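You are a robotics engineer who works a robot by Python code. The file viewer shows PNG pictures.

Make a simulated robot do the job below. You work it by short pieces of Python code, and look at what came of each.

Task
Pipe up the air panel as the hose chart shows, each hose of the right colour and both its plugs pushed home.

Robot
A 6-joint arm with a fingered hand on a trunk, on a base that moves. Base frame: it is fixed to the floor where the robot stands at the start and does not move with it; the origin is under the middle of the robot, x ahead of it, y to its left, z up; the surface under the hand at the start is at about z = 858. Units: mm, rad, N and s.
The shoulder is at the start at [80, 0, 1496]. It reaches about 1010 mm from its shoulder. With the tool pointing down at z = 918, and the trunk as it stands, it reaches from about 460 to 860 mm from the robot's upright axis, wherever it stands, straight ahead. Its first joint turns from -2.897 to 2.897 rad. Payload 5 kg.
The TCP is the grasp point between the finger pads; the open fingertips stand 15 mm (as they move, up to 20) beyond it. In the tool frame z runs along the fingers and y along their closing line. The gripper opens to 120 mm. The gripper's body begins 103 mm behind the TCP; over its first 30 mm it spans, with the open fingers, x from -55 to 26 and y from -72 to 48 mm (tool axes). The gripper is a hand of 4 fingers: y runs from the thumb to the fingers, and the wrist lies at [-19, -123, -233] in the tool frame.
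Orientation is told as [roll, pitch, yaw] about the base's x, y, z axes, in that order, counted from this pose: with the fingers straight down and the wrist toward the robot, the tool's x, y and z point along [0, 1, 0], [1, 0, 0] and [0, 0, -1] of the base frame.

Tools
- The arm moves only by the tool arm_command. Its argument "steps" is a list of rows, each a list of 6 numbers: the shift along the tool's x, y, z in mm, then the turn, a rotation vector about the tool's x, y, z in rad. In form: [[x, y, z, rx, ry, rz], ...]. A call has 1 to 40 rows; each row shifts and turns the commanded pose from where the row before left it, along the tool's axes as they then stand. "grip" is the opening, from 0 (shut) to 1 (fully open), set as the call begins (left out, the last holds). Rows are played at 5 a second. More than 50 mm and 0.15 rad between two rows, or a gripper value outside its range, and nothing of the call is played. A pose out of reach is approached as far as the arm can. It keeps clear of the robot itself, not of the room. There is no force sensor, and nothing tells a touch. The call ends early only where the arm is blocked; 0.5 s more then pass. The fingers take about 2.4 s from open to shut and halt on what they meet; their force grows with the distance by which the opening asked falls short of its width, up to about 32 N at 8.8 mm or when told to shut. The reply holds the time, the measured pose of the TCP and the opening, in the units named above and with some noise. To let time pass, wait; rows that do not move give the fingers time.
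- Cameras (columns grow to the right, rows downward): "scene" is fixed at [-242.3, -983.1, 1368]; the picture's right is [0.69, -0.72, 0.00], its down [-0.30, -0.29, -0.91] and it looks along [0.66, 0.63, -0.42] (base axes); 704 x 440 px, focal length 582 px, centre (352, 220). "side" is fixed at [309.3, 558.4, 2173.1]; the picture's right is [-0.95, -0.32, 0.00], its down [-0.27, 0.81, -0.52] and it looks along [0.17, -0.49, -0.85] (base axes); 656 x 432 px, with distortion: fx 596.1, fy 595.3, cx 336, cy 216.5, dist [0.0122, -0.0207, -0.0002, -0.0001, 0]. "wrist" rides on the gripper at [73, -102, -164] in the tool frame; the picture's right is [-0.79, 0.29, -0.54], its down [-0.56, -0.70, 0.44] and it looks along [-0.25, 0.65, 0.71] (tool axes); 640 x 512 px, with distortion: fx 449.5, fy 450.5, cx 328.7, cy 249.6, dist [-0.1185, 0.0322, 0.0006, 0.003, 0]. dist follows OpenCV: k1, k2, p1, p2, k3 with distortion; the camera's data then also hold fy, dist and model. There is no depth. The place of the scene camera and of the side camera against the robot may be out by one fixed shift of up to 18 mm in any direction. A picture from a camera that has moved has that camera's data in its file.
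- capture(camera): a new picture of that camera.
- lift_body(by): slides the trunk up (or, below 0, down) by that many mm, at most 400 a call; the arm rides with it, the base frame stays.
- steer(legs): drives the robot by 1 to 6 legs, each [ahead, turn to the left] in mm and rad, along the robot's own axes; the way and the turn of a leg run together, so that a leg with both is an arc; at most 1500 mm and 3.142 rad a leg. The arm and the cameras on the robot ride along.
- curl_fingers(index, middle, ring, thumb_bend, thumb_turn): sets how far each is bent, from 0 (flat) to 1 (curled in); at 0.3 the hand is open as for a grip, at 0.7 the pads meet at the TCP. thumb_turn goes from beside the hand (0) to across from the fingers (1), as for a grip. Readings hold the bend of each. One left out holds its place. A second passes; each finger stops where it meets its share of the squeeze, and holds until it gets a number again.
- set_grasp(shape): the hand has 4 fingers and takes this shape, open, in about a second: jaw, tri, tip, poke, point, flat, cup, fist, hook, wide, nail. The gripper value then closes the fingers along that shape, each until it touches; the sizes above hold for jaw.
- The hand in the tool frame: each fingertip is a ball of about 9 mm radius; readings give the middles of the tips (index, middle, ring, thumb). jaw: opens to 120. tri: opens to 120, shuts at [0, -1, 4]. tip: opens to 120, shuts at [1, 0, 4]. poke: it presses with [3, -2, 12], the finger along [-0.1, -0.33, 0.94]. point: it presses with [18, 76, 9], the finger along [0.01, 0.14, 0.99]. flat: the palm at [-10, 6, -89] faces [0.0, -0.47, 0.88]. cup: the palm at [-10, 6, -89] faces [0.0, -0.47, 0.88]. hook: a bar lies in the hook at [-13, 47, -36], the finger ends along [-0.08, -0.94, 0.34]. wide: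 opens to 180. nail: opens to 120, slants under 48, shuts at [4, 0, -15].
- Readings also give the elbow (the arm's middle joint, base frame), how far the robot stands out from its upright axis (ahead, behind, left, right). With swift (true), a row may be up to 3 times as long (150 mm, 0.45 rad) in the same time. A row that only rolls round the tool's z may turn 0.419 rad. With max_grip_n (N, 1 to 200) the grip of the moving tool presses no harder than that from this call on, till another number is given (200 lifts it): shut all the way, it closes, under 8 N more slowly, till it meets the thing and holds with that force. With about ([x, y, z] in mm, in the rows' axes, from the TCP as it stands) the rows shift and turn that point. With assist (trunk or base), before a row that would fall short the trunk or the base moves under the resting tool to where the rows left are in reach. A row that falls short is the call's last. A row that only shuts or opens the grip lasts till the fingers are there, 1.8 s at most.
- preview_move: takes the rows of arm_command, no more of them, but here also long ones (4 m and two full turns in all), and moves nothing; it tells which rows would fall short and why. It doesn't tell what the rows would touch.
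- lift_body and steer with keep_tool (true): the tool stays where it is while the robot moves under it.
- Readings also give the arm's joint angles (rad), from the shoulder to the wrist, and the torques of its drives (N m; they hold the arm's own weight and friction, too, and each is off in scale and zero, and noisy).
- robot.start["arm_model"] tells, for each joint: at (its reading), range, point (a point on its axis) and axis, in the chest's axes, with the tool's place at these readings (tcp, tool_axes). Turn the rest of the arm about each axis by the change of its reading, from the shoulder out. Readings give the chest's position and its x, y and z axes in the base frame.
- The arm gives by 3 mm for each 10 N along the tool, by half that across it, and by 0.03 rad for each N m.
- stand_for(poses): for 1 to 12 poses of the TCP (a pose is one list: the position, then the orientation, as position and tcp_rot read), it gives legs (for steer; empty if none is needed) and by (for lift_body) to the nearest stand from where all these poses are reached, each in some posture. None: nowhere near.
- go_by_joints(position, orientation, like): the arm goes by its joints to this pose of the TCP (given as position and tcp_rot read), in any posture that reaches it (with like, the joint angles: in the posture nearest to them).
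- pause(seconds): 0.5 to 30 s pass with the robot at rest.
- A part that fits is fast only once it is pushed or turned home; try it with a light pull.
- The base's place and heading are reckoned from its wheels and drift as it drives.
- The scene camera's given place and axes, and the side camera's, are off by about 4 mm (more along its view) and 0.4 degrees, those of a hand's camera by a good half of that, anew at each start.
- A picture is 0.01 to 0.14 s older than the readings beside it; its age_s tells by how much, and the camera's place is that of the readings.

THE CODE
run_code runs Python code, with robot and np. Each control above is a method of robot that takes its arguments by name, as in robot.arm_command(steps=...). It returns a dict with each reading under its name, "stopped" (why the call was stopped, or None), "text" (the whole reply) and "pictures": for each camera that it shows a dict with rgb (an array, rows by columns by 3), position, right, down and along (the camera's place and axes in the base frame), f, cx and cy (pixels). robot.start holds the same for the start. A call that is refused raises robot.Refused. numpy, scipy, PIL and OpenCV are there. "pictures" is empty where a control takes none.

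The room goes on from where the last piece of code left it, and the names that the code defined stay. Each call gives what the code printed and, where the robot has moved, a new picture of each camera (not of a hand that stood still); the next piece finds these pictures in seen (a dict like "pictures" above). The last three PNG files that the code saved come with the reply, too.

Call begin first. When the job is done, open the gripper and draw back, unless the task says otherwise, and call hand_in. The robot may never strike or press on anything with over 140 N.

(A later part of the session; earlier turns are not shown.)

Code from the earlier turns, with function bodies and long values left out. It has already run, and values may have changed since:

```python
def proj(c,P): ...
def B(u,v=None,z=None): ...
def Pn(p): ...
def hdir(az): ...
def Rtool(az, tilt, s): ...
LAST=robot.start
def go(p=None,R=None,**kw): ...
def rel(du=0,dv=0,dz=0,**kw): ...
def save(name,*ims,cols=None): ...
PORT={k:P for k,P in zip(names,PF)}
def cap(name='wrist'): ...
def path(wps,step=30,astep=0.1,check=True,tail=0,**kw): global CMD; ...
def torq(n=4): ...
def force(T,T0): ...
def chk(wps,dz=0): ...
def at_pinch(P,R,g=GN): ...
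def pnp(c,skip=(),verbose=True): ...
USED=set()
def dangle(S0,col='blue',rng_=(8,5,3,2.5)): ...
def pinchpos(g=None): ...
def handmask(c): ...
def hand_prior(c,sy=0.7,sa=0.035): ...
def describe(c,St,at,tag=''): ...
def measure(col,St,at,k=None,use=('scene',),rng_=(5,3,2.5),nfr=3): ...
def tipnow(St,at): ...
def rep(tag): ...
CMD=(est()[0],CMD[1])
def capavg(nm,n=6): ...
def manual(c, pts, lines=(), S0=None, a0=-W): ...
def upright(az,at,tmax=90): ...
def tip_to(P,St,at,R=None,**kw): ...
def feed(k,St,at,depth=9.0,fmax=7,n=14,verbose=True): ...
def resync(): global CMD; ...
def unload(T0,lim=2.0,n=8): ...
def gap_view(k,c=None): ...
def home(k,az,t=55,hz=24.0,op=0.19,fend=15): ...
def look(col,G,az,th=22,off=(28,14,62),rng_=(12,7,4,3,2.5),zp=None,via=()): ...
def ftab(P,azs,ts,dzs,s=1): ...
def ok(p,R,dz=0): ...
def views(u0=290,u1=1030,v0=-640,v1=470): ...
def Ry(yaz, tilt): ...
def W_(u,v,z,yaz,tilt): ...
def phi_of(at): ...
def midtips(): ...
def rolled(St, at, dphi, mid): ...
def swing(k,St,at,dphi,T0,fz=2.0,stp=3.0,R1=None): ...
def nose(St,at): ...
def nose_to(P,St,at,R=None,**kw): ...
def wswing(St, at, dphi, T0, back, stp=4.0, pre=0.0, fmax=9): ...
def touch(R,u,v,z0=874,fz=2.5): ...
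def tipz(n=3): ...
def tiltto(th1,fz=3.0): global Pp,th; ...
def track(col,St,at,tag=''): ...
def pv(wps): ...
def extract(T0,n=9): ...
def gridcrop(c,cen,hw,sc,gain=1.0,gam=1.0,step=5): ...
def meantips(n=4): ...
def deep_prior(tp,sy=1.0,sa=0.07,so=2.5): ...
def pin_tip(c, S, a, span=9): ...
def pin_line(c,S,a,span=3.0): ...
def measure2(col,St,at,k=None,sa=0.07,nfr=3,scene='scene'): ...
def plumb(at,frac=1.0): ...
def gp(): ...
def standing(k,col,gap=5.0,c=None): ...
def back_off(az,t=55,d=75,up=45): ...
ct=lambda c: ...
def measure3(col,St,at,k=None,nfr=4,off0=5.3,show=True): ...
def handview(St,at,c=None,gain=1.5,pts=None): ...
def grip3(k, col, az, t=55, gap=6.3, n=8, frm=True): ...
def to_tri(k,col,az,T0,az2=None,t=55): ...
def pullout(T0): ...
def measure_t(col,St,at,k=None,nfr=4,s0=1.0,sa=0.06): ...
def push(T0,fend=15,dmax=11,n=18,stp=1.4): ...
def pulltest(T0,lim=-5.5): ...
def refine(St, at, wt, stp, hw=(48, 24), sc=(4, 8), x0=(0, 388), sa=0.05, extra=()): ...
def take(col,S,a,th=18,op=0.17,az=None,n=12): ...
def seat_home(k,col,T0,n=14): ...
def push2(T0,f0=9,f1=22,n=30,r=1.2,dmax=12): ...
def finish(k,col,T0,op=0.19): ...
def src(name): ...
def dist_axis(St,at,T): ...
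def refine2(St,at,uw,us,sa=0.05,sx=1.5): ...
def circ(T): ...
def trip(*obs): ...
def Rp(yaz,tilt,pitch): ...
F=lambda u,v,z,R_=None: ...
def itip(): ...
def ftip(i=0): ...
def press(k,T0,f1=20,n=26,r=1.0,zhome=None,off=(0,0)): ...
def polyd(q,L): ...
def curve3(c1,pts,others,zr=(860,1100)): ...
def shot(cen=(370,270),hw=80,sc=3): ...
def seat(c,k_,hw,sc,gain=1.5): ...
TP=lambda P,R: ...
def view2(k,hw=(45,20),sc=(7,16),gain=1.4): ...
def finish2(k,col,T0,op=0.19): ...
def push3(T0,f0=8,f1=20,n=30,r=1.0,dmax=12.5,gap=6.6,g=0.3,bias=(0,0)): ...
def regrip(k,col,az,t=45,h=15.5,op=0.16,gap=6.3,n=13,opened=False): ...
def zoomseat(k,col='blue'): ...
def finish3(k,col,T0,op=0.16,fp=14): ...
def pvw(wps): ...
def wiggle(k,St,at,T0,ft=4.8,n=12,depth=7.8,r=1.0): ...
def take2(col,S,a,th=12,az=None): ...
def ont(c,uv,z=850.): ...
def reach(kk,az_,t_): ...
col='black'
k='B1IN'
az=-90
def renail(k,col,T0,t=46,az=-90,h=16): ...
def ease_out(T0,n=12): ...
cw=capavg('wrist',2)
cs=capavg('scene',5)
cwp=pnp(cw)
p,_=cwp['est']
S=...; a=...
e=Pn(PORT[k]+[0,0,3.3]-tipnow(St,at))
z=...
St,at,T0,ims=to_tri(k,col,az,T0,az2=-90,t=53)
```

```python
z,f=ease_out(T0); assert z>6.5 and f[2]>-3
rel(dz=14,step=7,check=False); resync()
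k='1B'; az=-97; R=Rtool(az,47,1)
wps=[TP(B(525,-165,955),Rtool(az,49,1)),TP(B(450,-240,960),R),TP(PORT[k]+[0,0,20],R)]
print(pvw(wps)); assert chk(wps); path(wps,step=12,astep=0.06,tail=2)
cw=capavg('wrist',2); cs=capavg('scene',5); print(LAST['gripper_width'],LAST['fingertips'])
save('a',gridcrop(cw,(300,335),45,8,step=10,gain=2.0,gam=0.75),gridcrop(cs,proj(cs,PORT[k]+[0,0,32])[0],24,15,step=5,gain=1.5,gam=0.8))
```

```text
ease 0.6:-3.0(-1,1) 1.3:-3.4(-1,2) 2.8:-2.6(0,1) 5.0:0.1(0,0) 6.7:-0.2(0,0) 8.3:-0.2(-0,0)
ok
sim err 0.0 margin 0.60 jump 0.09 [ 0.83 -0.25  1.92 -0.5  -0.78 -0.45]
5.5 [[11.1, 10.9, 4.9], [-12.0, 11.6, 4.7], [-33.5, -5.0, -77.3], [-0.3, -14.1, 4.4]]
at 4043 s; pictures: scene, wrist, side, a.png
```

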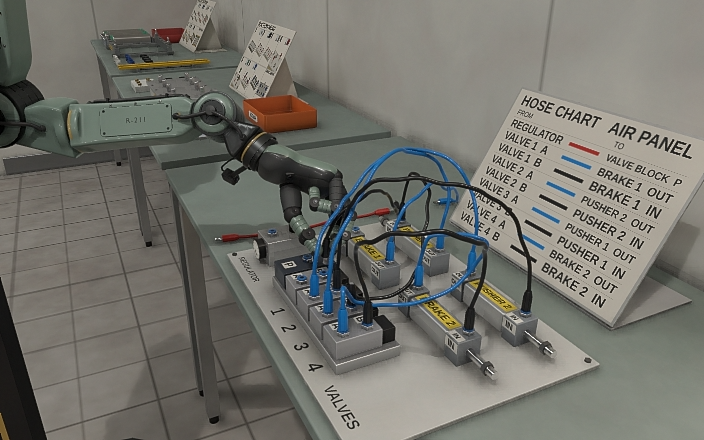

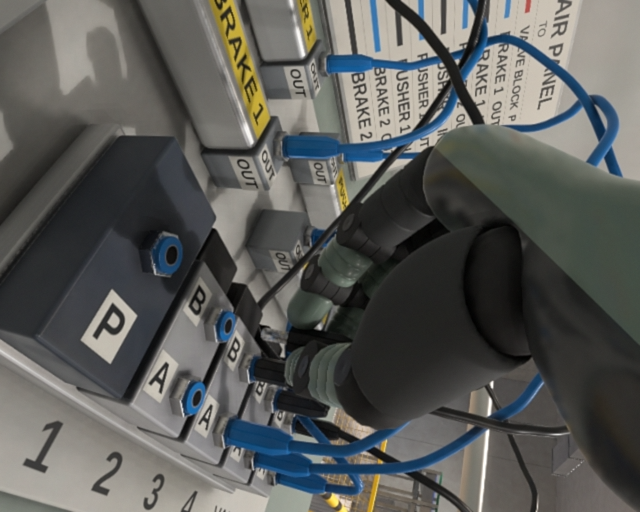

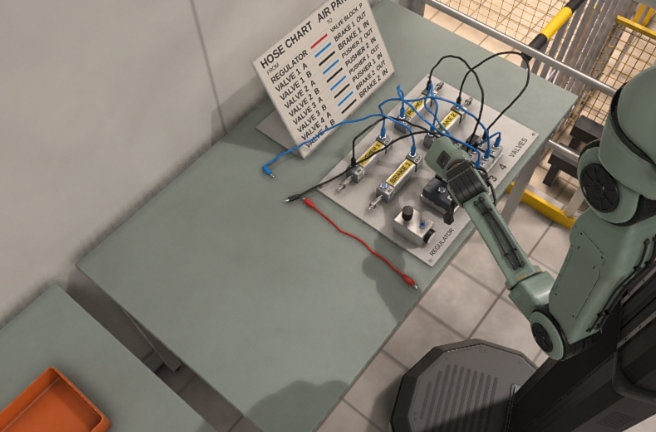

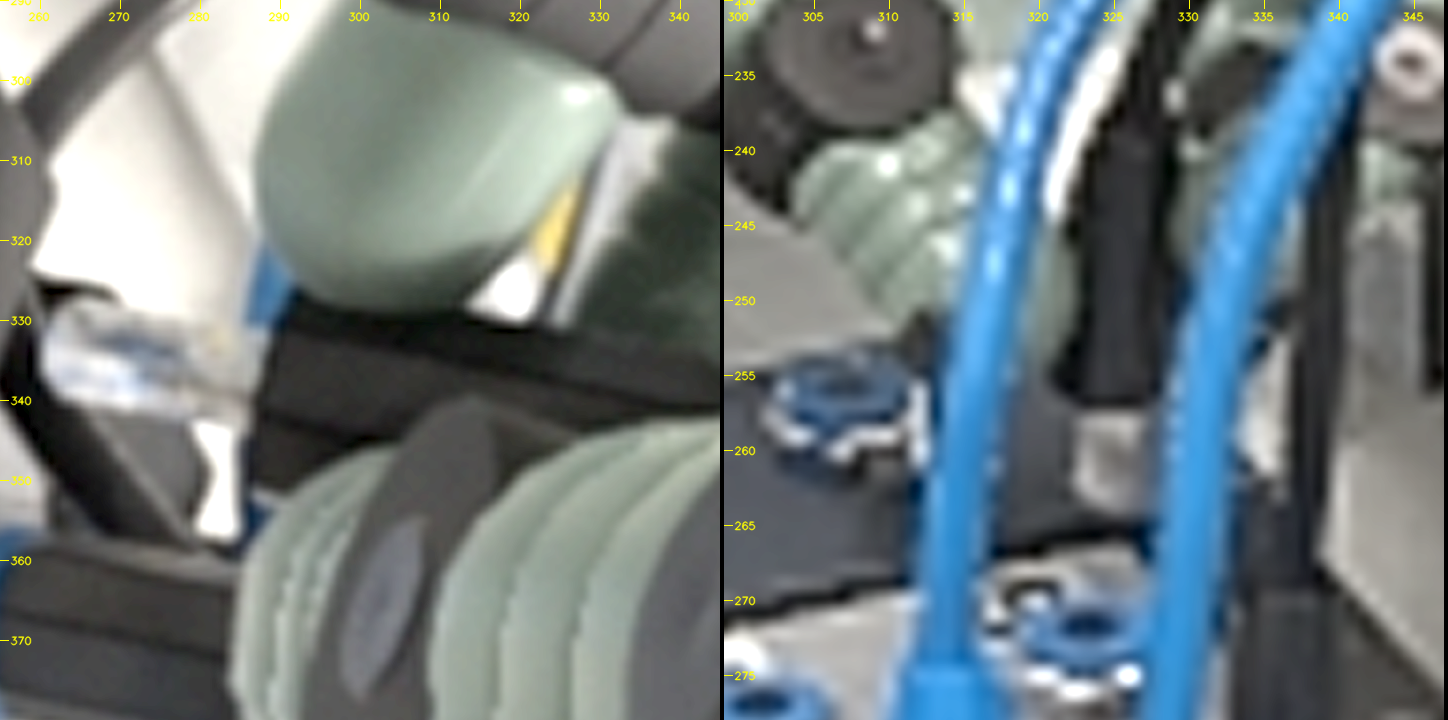

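```python
cwp=pnp(cw); p,_=cwp['est']
St,at,S,a=manual(cwp,[(cwp,15.2,(261,333.5)),(cs,15.2,(324.0,264.2)),(cwp,0,(289.5,338.7)),(cs,0,(324.7,255.6)),(cs,-32,(326.2,238.3))],[(cwp,(330,346))],S0=p)
print('tip-port',Pn(S+a*14-PORT[k]),'axis',Pn(a))
tip_to(PORT[k]+[0,0,5],St,at,plumb(at,.8),step=5,astep=0.04,tail=2,check=False)
e=Pn(PORT[k]+[0,0,4]-tipnow(St,at)); rel(*e,check=False,tail=1)
save('a',*view2(k))
```

```text
pnp ['P', '1A', '1B'] shift [-0.07  0.68 -0.57] res 0.11
res [-0.9 -0.1  0.6 -0.2  0.6  0.2  0.4  0.  -0.  -0.7 -0.1]
manual S [ 9.43 -0.5  13.69] phi 39.0 yaw -2.9 grip 8.7 off [-2.78  0.66  3.48] w 5.5
tip-port [ 0.91 -3.91 17.03] axis [-0.04  0.07 -1.  ]
tip-port [-0.85  0.69  3.59] axis [-0.01  0.02 -1.  ]
at 4045 s; pictures: scene, wrist, side, a.png
```

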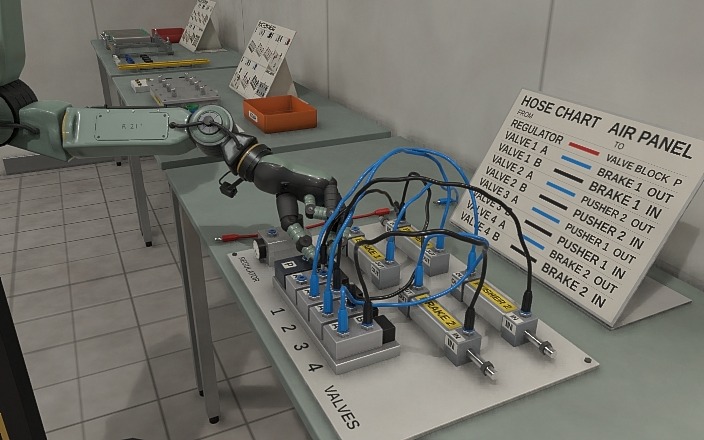

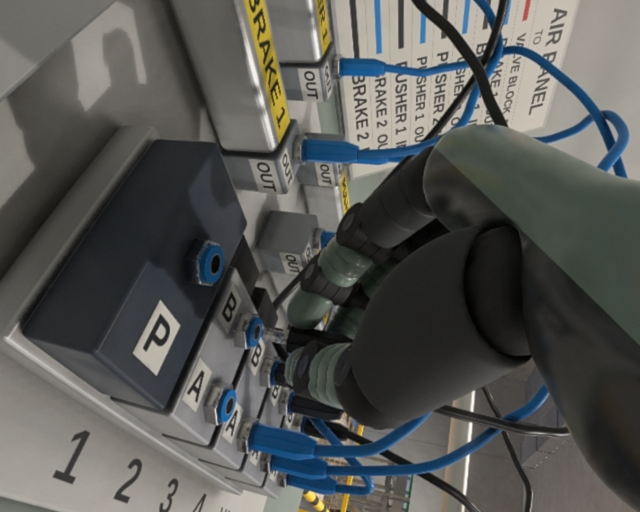

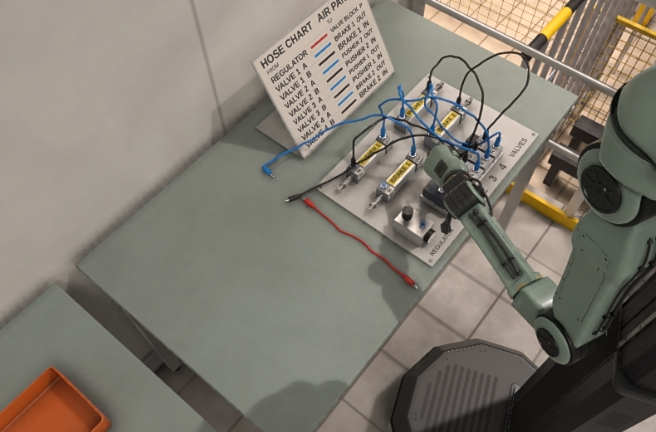

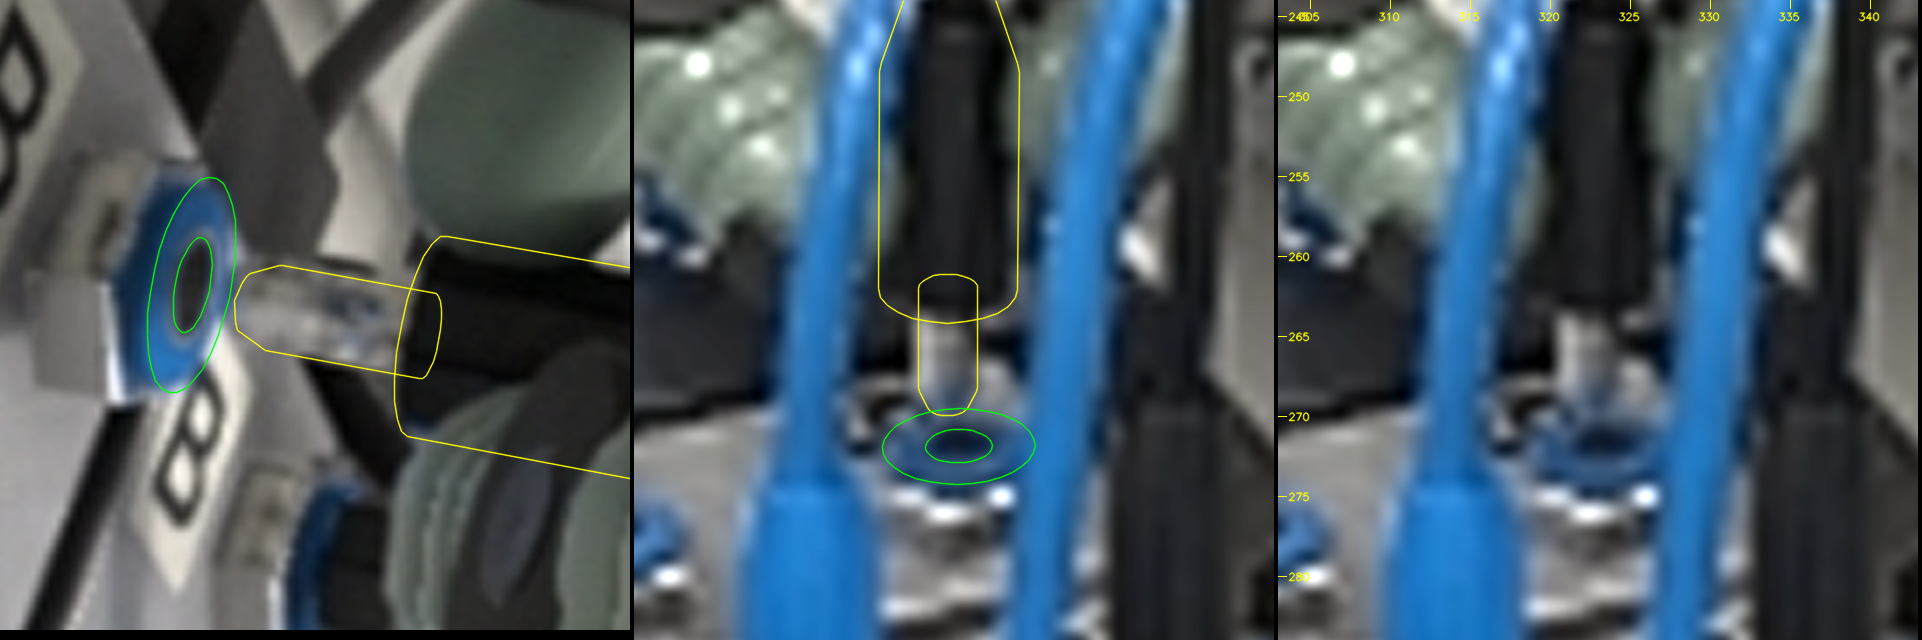

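```python
rel(1.0,-0.7,-0.3,check=False,tail=1)
z,f,T0=feed(k,St,at,depth=7.8,fmax=6)
if z>-6.8: z=wiggle(k,St,at,T0)
save('b',*view2(k)); assert z<-6.5
unload(T0); T0,ims=regrip(k,col,az,t=41,n=15,h=16.5); save('a',*ims)
```

```text
feed z:F 2.0:-0.8 0.6:-0.1 -1.6:0.4 -2.8:1.1 -3.9:3.3 -4.9:3.9 -5.6:3.3 -7.3:2.7 -8.4:5.3 last F [0.02 1.11 5.27] xy [0.35 0.57]
tip-port [ 0.22  0.82 -9.24] axis [-0.01  0.02 -1.  ]
sim err 0.0 margin 0.68 jump 0.18 [ 0.88 -0.23  1.88 -0.35 -0.78 -0.52]
servo [ 1.01 -0.92  0.81]
standing 1B gap 8.1 lean [-0.08 -0.01] n 84 rms 0.69
regrip w 5.6 [[11.1, 8.5, 5.0], [-10.8, 12.2, 4.9], [-32.4, -7.1, -74.8], [-0.4, -14.3, 2.5]] [0.23 0.73 0.59]
at 4073 s; pictures: scene, wrist, side, b.png, a.png
```

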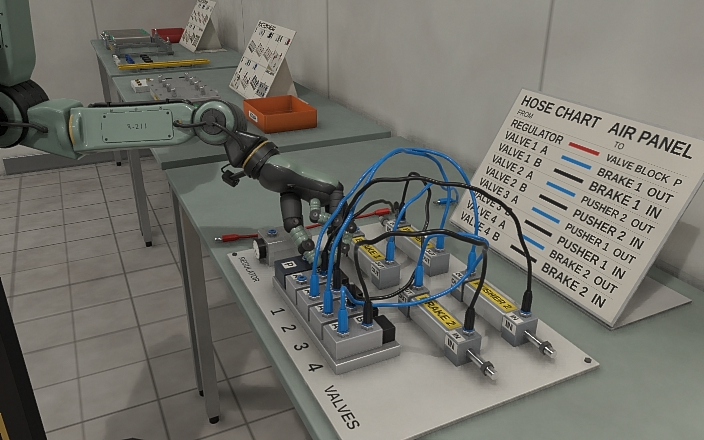

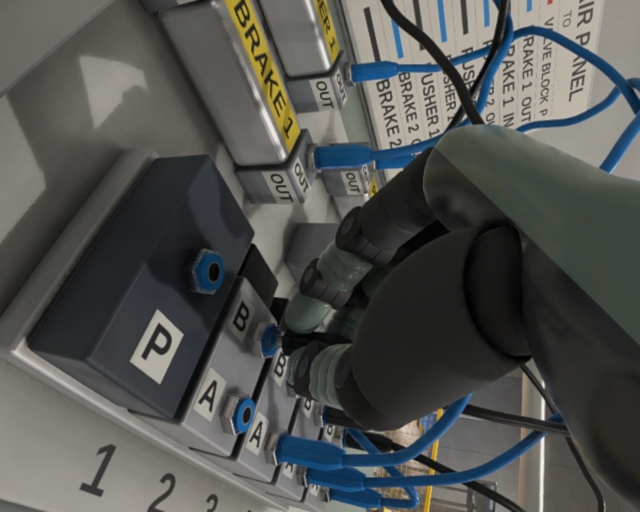

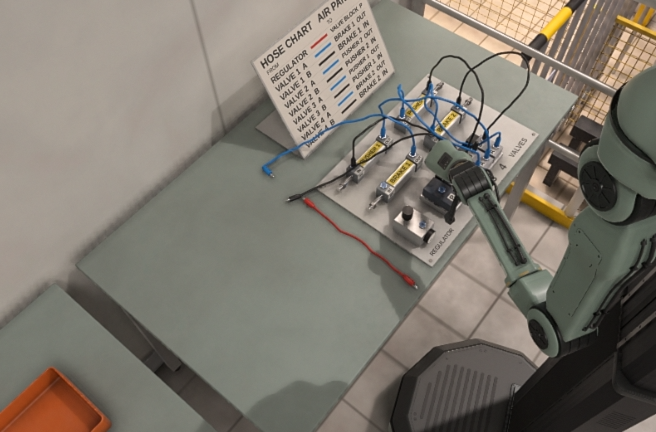

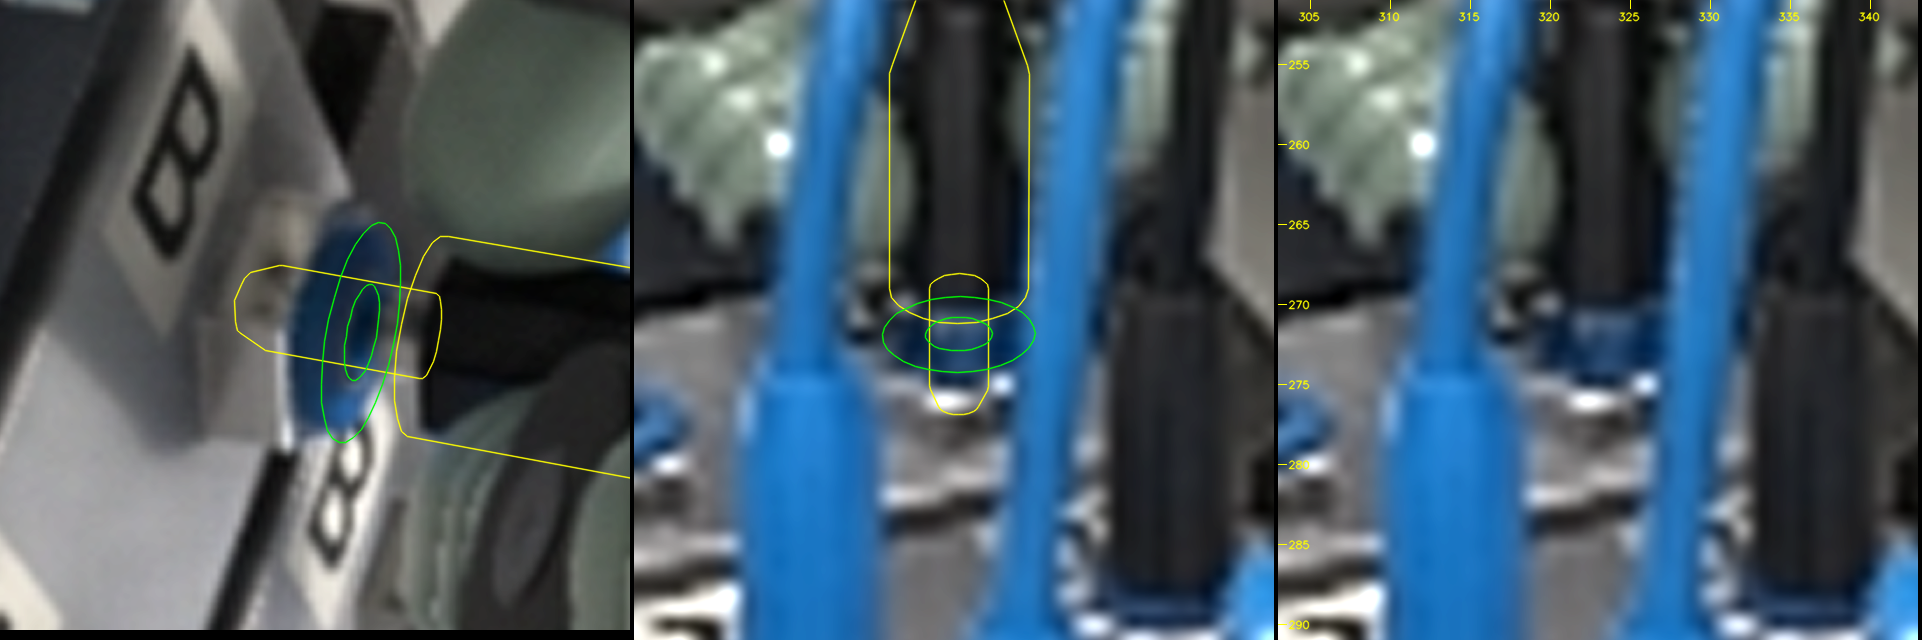

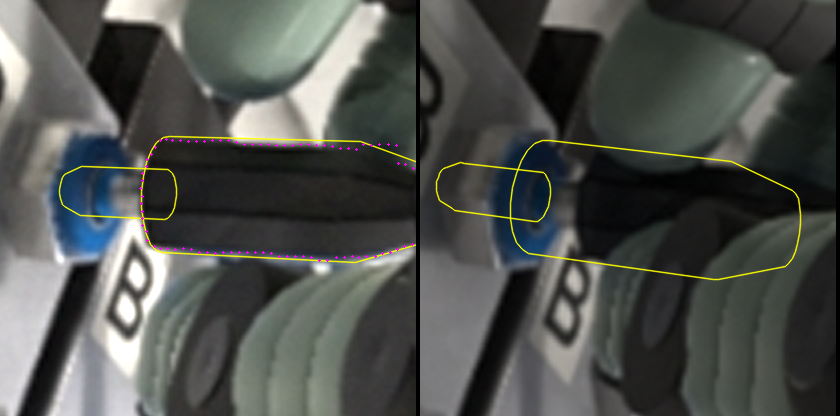

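```python
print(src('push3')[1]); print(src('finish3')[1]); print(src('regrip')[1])
push3(T0,gap=9.3,dmax=14.5,lim=1.8,r=1.2)
save('a',zoomseat(k,col),gap_view(k))
```

```text
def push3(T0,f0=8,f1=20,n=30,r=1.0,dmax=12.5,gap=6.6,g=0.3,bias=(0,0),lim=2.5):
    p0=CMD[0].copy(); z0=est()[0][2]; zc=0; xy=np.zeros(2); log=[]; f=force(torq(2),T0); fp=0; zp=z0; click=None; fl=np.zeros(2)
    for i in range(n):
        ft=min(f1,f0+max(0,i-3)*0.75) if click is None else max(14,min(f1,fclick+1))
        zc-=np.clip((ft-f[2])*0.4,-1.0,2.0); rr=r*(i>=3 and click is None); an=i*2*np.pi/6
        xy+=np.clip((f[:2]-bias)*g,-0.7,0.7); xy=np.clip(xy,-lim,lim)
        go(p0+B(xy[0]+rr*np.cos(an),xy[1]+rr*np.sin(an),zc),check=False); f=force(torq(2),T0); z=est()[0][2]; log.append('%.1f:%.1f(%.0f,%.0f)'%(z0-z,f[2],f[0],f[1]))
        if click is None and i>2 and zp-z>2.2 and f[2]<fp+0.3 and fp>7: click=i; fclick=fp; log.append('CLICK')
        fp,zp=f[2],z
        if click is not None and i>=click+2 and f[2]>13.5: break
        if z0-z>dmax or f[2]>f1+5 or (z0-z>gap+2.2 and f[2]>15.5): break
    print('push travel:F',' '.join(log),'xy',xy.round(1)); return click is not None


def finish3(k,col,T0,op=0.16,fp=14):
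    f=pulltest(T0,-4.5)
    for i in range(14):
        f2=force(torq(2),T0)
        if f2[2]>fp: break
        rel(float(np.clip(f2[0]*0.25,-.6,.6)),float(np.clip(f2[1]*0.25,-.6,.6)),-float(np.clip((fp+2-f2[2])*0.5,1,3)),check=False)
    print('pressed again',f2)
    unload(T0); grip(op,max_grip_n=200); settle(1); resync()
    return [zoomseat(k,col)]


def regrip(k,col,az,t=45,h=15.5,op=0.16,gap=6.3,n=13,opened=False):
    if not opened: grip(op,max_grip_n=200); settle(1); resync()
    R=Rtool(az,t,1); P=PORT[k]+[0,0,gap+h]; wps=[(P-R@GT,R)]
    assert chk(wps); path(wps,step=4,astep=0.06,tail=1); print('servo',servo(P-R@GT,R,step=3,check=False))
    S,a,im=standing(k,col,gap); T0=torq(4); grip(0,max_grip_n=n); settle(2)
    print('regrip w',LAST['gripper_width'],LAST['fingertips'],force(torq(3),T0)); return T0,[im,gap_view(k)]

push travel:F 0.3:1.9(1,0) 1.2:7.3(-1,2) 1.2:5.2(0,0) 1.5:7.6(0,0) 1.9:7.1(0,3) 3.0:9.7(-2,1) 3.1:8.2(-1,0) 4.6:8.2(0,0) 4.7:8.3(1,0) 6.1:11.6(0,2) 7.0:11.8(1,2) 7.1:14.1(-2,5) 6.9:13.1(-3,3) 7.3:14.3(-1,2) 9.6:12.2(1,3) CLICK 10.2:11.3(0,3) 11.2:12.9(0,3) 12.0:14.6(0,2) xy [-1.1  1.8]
at 4096 s; pictures: scene, wrist, side, a.png
```

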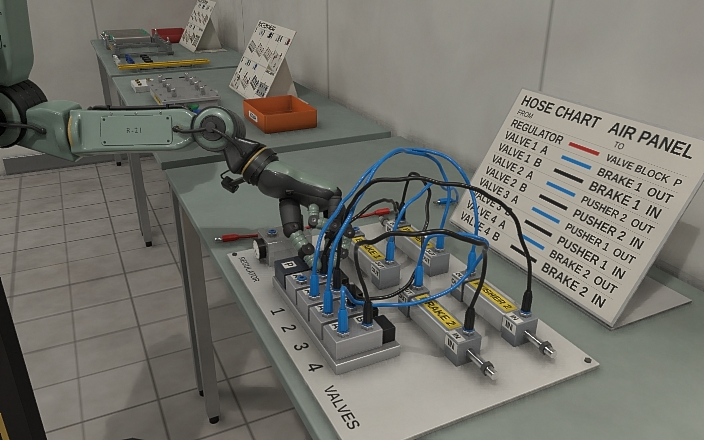

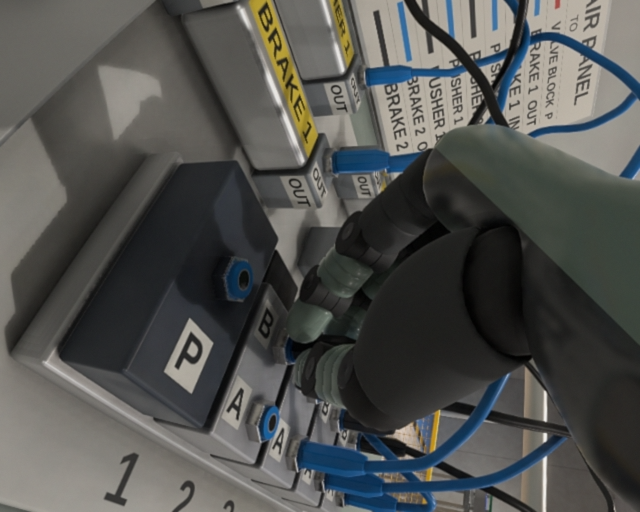

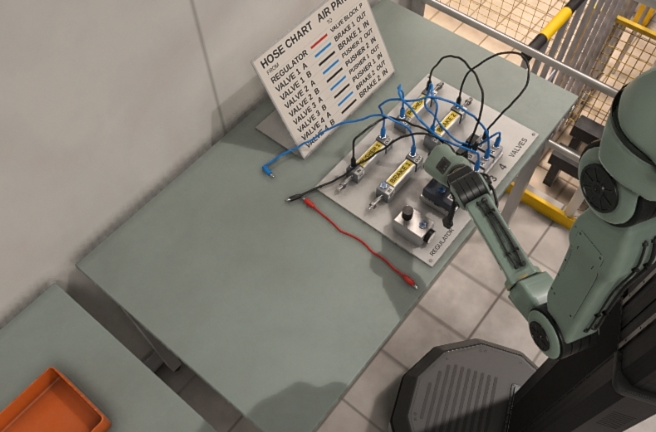

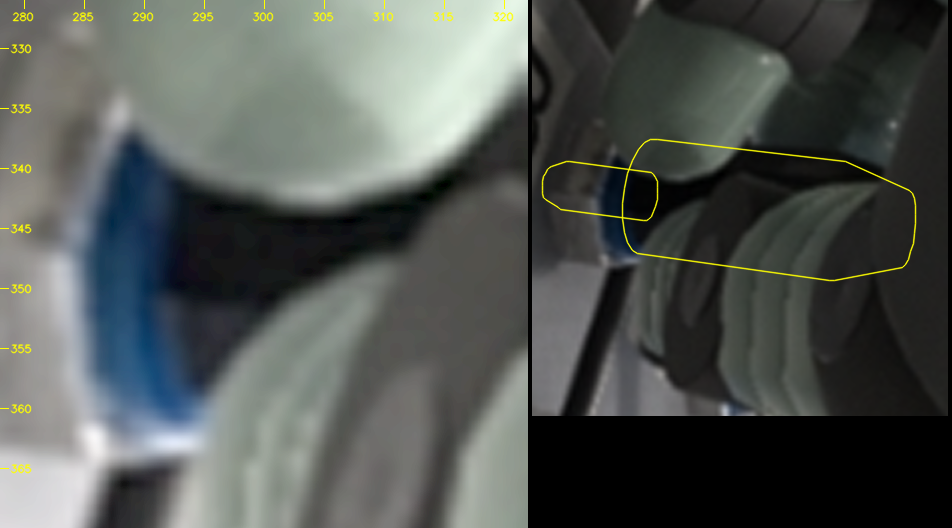

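```python
unload(T0); ims=finish3(k,col,T0); save('a',*ims,gap_view(k)); print(LAST['position'] if 'position' in LAST else LAST.keys())
```

```text
pull F -4.8 rise 0.9
pressed again [-0.45  1.08 15.75]
[309.0, -395.1, 931.4]
at 4116 s; pictures: scene, wrist, side, a.png
```

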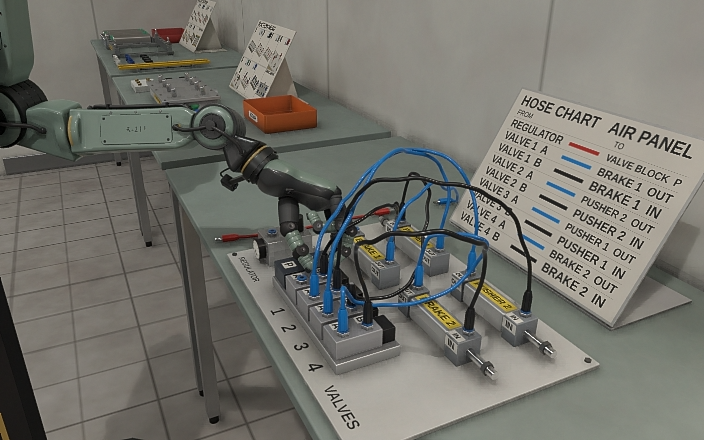

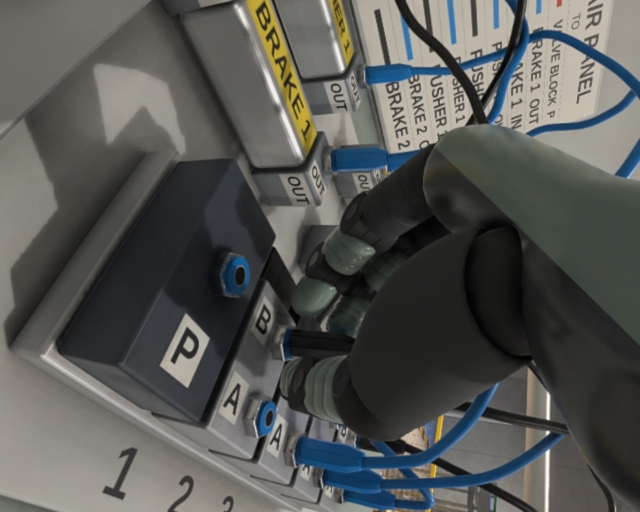

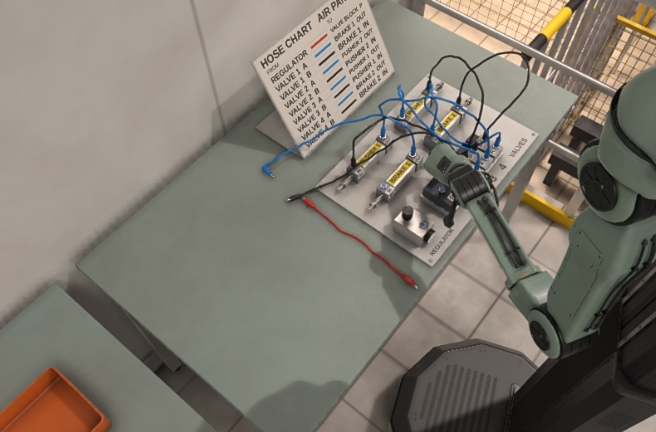

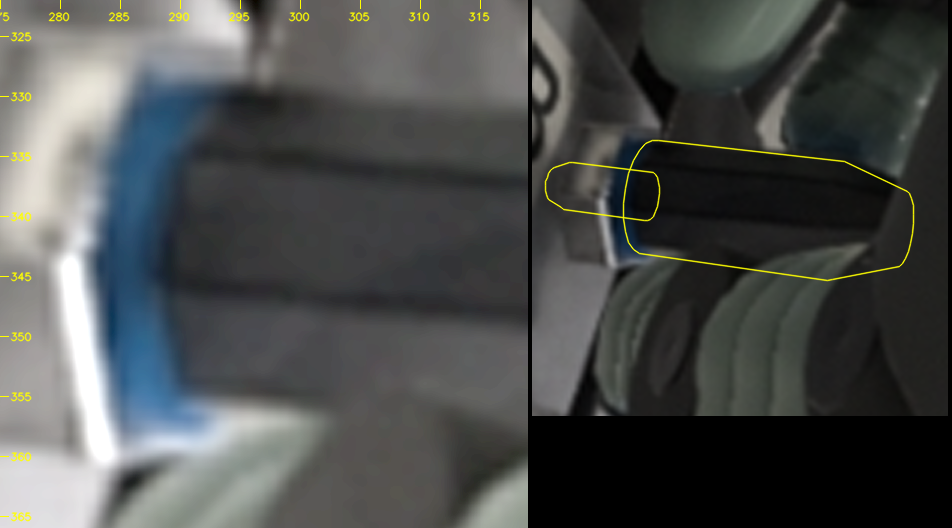

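```python
USED.add(k)
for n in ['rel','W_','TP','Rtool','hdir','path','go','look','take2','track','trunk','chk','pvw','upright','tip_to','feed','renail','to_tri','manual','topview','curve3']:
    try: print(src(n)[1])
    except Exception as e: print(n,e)
h=hdir(az); print(h, Pn(CMD[0]))
```

```text
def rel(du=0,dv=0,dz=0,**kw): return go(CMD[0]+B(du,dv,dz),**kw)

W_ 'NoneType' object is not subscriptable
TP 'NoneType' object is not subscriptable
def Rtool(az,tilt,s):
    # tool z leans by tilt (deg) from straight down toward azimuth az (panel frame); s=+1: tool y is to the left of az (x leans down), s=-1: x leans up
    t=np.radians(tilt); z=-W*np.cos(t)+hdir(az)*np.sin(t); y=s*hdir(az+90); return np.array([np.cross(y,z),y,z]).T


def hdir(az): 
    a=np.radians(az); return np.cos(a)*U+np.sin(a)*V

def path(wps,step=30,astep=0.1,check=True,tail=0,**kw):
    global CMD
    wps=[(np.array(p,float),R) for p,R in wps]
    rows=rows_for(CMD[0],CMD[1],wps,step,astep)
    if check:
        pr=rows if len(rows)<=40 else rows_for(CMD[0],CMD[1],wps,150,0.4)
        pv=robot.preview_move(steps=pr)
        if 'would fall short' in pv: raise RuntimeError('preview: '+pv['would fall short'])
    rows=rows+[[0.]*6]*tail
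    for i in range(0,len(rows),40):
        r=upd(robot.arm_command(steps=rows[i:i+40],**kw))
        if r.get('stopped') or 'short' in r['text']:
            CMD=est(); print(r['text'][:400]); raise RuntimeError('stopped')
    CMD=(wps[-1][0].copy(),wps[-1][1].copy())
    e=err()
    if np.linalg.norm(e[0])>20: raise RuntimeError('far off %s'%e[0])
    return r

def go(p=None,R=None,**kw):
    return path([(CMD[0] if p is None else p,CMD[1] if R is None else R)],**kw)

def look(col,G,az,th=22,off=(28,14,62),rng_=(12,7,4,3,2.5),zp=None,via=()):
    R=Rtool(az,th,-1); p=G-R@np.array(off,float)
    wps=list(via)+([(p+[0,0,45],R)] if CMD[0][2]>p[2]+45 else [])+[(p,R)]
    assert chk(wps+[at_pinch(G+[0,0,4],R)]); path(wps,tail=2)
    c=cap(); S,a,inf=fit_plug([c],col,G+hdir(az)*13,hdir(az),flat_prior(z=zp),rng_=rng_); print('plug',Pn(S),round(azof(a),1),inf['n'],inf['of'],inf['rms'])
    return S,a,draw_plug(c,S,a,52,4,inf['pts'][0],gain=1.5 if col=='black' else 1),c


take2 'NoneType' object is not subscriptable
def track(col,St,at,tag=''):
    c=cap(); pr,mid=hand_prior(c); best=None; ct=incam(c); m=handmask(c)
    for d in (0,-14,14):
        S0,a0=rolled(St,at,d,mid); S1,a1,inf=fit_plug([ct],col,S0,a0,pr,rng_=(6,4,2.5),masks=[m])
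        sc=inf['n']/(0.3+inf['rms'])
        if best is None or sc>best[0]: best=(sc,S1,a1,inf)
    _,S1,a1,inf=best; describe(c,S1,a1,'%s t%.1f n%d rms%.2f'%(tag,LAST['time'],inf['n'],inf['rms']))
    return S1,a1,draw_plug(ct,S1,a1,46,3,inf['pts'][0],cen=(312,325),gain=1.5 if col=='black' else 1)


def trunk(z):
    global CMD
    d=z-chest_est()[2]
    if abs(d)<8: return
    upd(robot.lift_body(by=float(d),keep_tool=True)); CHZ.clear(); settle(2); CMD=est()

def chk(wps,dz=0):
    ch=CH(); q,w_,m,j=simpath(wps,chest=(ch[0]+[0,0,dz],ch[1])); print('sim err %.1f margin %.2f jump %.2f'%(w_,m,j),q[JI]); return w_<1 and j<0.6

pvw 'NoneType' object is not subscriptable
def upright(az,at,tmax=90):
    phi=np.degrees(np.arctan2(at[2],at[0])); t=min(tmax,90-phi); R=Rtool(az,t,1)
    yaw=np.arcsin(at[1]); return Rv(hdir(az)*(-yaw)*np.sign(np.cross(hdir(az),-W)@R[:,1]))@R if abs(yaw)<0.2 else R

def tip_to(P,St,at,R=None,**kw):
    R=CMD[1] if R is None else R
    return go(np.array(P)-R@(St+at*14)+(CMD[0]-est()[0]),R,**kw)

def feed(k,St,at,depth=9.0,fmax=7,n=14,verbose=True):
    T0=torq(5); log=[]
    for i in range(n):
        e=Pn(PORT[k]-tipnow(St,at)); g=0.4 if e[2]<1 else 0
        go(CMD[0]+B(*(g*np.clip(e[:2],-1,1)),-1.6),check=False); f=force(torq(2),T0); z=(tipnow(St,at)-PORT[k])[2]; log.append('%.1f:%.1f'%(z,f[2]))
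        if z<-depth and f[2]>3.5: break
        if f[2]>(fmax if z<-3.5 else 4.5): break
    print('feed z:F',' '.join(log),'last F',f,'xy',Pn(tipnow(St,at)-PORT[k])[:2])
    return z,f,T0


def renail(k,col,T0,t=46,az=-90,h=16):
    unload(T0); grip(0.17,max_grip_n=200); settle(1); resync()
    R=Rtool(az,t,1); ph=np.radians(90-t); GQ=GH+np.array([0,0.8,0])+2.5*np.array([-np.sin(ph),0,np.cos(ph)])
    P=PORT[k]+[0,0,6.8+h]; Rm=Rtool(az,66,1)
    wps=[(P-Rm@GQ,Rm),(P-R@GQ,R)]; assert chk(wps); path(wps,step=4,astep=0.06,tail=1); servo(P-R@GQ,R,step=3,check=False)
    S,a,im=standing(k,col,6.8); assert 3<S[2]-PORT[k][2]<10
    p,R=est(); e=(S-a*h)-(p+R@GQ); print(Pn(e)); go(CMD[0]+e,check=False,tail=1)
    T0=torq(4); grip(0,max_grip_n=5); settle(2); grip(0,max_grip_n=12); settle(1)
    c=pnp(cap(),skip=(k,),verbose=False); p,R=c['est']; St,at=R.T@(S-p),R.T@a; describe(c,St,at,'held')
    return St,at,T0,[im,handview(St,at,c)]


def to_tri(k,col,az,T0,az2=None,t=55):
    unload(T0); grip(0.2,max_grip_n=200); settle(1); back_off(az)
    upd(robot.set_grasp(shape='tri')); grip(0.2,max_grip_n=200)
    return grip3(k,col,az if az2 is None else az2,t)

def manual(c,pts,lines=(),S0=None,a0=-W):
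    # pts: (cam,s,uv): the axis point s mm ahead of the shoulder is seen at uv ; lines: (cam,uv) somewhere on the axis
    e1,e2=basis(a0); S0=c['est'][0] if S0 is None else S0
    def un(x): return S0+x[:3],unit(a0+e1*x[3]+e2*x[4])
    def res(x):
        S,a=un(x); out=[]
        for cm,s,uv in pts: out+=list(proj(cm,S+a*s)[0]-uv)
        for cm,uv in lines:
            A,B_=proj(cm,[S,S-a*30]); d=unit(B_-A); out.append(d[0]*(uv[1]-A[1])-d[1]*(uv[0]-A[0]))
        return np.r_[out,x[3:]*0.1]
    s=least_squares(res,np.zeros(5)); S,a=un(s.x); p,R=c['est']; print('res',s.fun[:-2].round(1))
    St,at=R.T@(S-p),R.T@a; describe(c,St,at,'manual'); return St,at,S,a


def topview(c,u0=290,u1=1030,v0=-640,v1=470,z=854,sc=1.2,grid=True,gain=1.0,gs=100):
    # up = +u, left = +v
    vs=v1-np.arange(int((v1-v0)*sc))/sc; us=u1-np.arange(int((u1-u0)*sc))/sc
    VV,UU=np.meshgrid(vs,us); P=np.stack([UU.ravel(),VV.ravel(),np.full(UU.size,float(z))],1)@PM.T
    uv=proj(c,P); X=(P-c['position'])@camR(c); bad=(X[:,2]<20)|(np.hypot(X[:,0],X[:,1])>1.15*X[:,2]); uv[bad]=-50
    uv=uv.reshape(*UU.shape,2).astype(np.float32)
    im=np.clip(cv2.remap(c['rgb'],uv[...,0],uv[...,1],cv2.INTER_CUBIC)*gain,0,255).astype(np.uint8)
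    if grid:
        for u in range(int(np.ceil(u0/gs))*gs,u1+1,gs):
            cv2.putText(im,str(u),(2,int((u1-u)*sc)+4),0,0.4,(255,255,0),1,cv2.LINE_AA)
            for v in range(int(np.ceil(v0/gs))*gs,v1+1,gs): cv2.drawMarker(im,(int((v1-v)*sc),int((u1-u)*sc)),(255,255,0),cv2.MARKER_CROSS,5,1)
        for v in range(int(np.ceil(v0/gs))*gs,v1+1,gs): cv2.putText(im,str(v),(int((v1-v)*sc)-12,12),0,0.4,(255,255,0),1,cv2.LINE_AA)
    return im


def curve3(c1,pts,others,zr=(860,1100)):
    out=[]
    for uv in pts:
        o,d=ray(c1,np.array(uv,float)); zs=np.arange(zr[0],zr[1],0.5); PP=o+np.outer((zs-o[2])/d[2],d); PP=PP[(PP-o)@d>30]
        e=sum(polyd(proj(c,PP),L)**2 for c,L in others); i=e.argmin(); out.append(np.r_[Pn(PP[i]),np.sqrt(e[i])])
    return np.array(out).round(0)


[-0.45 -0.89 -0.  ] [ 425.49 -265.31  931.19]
at 4116 s; pictures: none, as the robot has not moved
```

```python
import subprocess, inspect
print(subprocess.run("grep -n -A12 -E '^def take2|^def pvw|^W_ ?=|^TP ?=|^def W_|^def TP' /workdir/runs/start0/lib*.py | head -100",shell=True,capture_output=True,text=True).stdout)
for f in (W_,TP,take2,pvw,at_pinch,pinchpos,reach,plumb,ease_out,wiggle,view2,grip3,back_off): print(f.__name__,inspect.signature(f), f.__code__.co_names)
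T0=torq(3)
go(CMD[0]-hdir(az)*25+[0,0,8],step=6,check=False); print(force(torq(2),T0))
go(CMD[0]-hdir(az)*35+[0,0,35],step=10); print(force(torq(2),T0), Pn(CMD[0]))
```

```text
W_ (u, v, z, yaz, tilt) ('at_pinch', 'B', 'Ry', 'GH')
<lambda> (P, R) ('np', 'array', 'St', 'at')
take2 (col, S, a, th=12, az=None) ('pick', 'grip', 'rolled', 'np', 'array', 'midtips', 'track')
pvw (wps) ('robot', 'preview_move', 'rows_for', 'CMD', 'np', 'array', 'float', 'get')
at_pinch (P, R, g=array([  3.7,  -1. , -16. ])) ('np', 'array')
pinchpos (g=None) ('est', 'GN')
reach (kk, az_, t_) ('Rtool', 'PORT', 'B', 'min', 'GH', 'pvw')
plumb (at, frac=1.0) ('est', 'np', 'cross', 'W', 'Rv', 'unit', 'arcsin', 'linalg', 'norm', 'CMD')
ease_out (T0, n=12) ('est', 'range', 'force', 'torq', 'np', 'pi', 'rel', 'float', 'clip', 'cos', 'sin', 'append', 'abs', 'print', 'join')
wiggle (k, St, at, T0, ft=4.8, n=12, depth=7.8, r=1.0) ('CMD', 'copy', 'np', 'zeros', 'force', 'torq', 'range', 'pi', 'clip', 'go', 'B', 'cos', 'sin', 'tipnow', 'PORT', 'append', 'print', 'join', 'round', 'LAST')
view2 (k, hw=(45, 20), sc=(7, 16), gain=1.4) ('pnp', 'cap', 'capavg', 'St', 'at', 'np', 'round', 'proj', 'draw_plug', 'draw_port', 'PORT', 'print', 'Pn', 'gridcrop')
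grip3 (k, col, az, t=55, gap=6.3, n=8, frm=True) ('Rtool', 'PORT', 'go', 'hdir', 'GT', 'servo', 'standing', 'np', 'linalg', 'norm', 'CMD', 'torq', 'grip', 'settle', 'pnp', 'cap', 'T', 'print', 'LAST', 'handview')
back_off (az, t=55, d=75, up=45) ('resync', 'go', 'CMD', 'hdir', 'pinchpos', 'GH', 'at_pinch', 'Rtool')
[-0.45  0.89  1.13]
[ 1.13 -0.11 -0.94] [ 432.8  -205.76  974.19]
at 4121 s; pictures: scene, wrist, side
```

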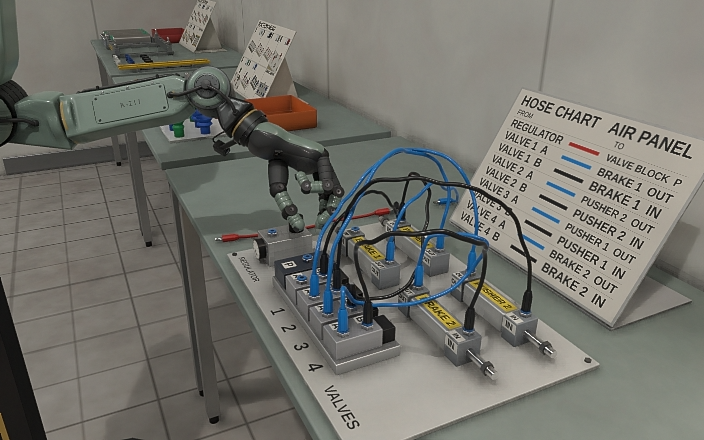

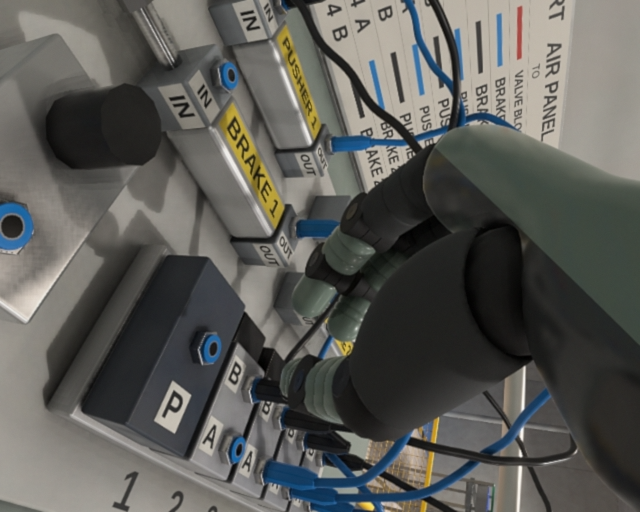

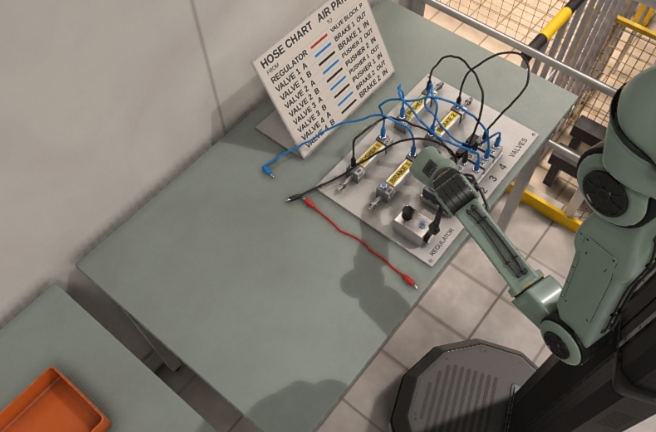

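```python
go(CMD[0]-hdir(az)*70+[0,0,70],step=20)
print(Pn(CMD[0]))
go(B(480,0,1060),step=25,tail=2)
cw=cap(); cs=capavg('scene'); cd=capavg('side')
save('a',gridcrop(cs,(360,235),125,4))
save('b',gridcrop(cd,(385,150),135,3.5))
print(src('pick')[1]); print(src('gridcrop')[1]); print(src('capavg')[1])
```

```text
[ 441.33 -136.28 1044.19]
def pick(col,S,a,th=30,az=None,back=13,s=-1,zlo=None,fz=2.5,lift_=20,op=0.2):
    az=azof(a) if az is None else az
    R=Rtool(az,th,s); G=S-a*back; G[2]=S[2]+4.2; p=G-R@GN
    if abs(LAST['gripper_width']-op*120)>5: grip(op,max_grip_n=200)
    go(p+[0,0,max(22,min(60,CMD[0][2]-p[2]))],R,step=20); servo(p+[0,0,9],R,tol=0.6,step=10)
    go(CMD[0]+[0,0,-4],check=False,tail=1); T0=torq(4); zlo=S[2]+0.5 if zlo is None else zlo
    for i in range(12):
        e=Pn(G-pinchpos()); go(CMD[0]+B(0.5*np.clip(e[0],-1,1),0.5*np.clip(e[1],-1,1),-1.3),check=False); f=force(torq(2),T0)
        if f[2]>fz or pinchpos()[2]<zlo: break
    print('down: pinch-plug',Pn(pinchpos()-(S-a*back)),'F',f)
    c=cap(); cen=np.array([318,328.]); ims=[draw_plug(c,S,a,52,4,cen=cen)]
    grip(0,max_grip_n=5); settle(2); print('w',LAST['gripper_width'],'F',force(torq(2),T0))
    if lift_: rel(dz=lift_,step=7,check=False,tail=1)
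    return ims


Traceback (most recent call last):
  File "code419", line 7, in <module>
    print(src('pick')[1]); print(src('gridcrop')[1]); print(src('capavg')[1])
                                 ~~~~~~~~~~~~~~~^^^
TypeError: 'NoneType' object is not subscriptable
at 4125 s; pictures: scene, wrist, side, a.png, b.png
```

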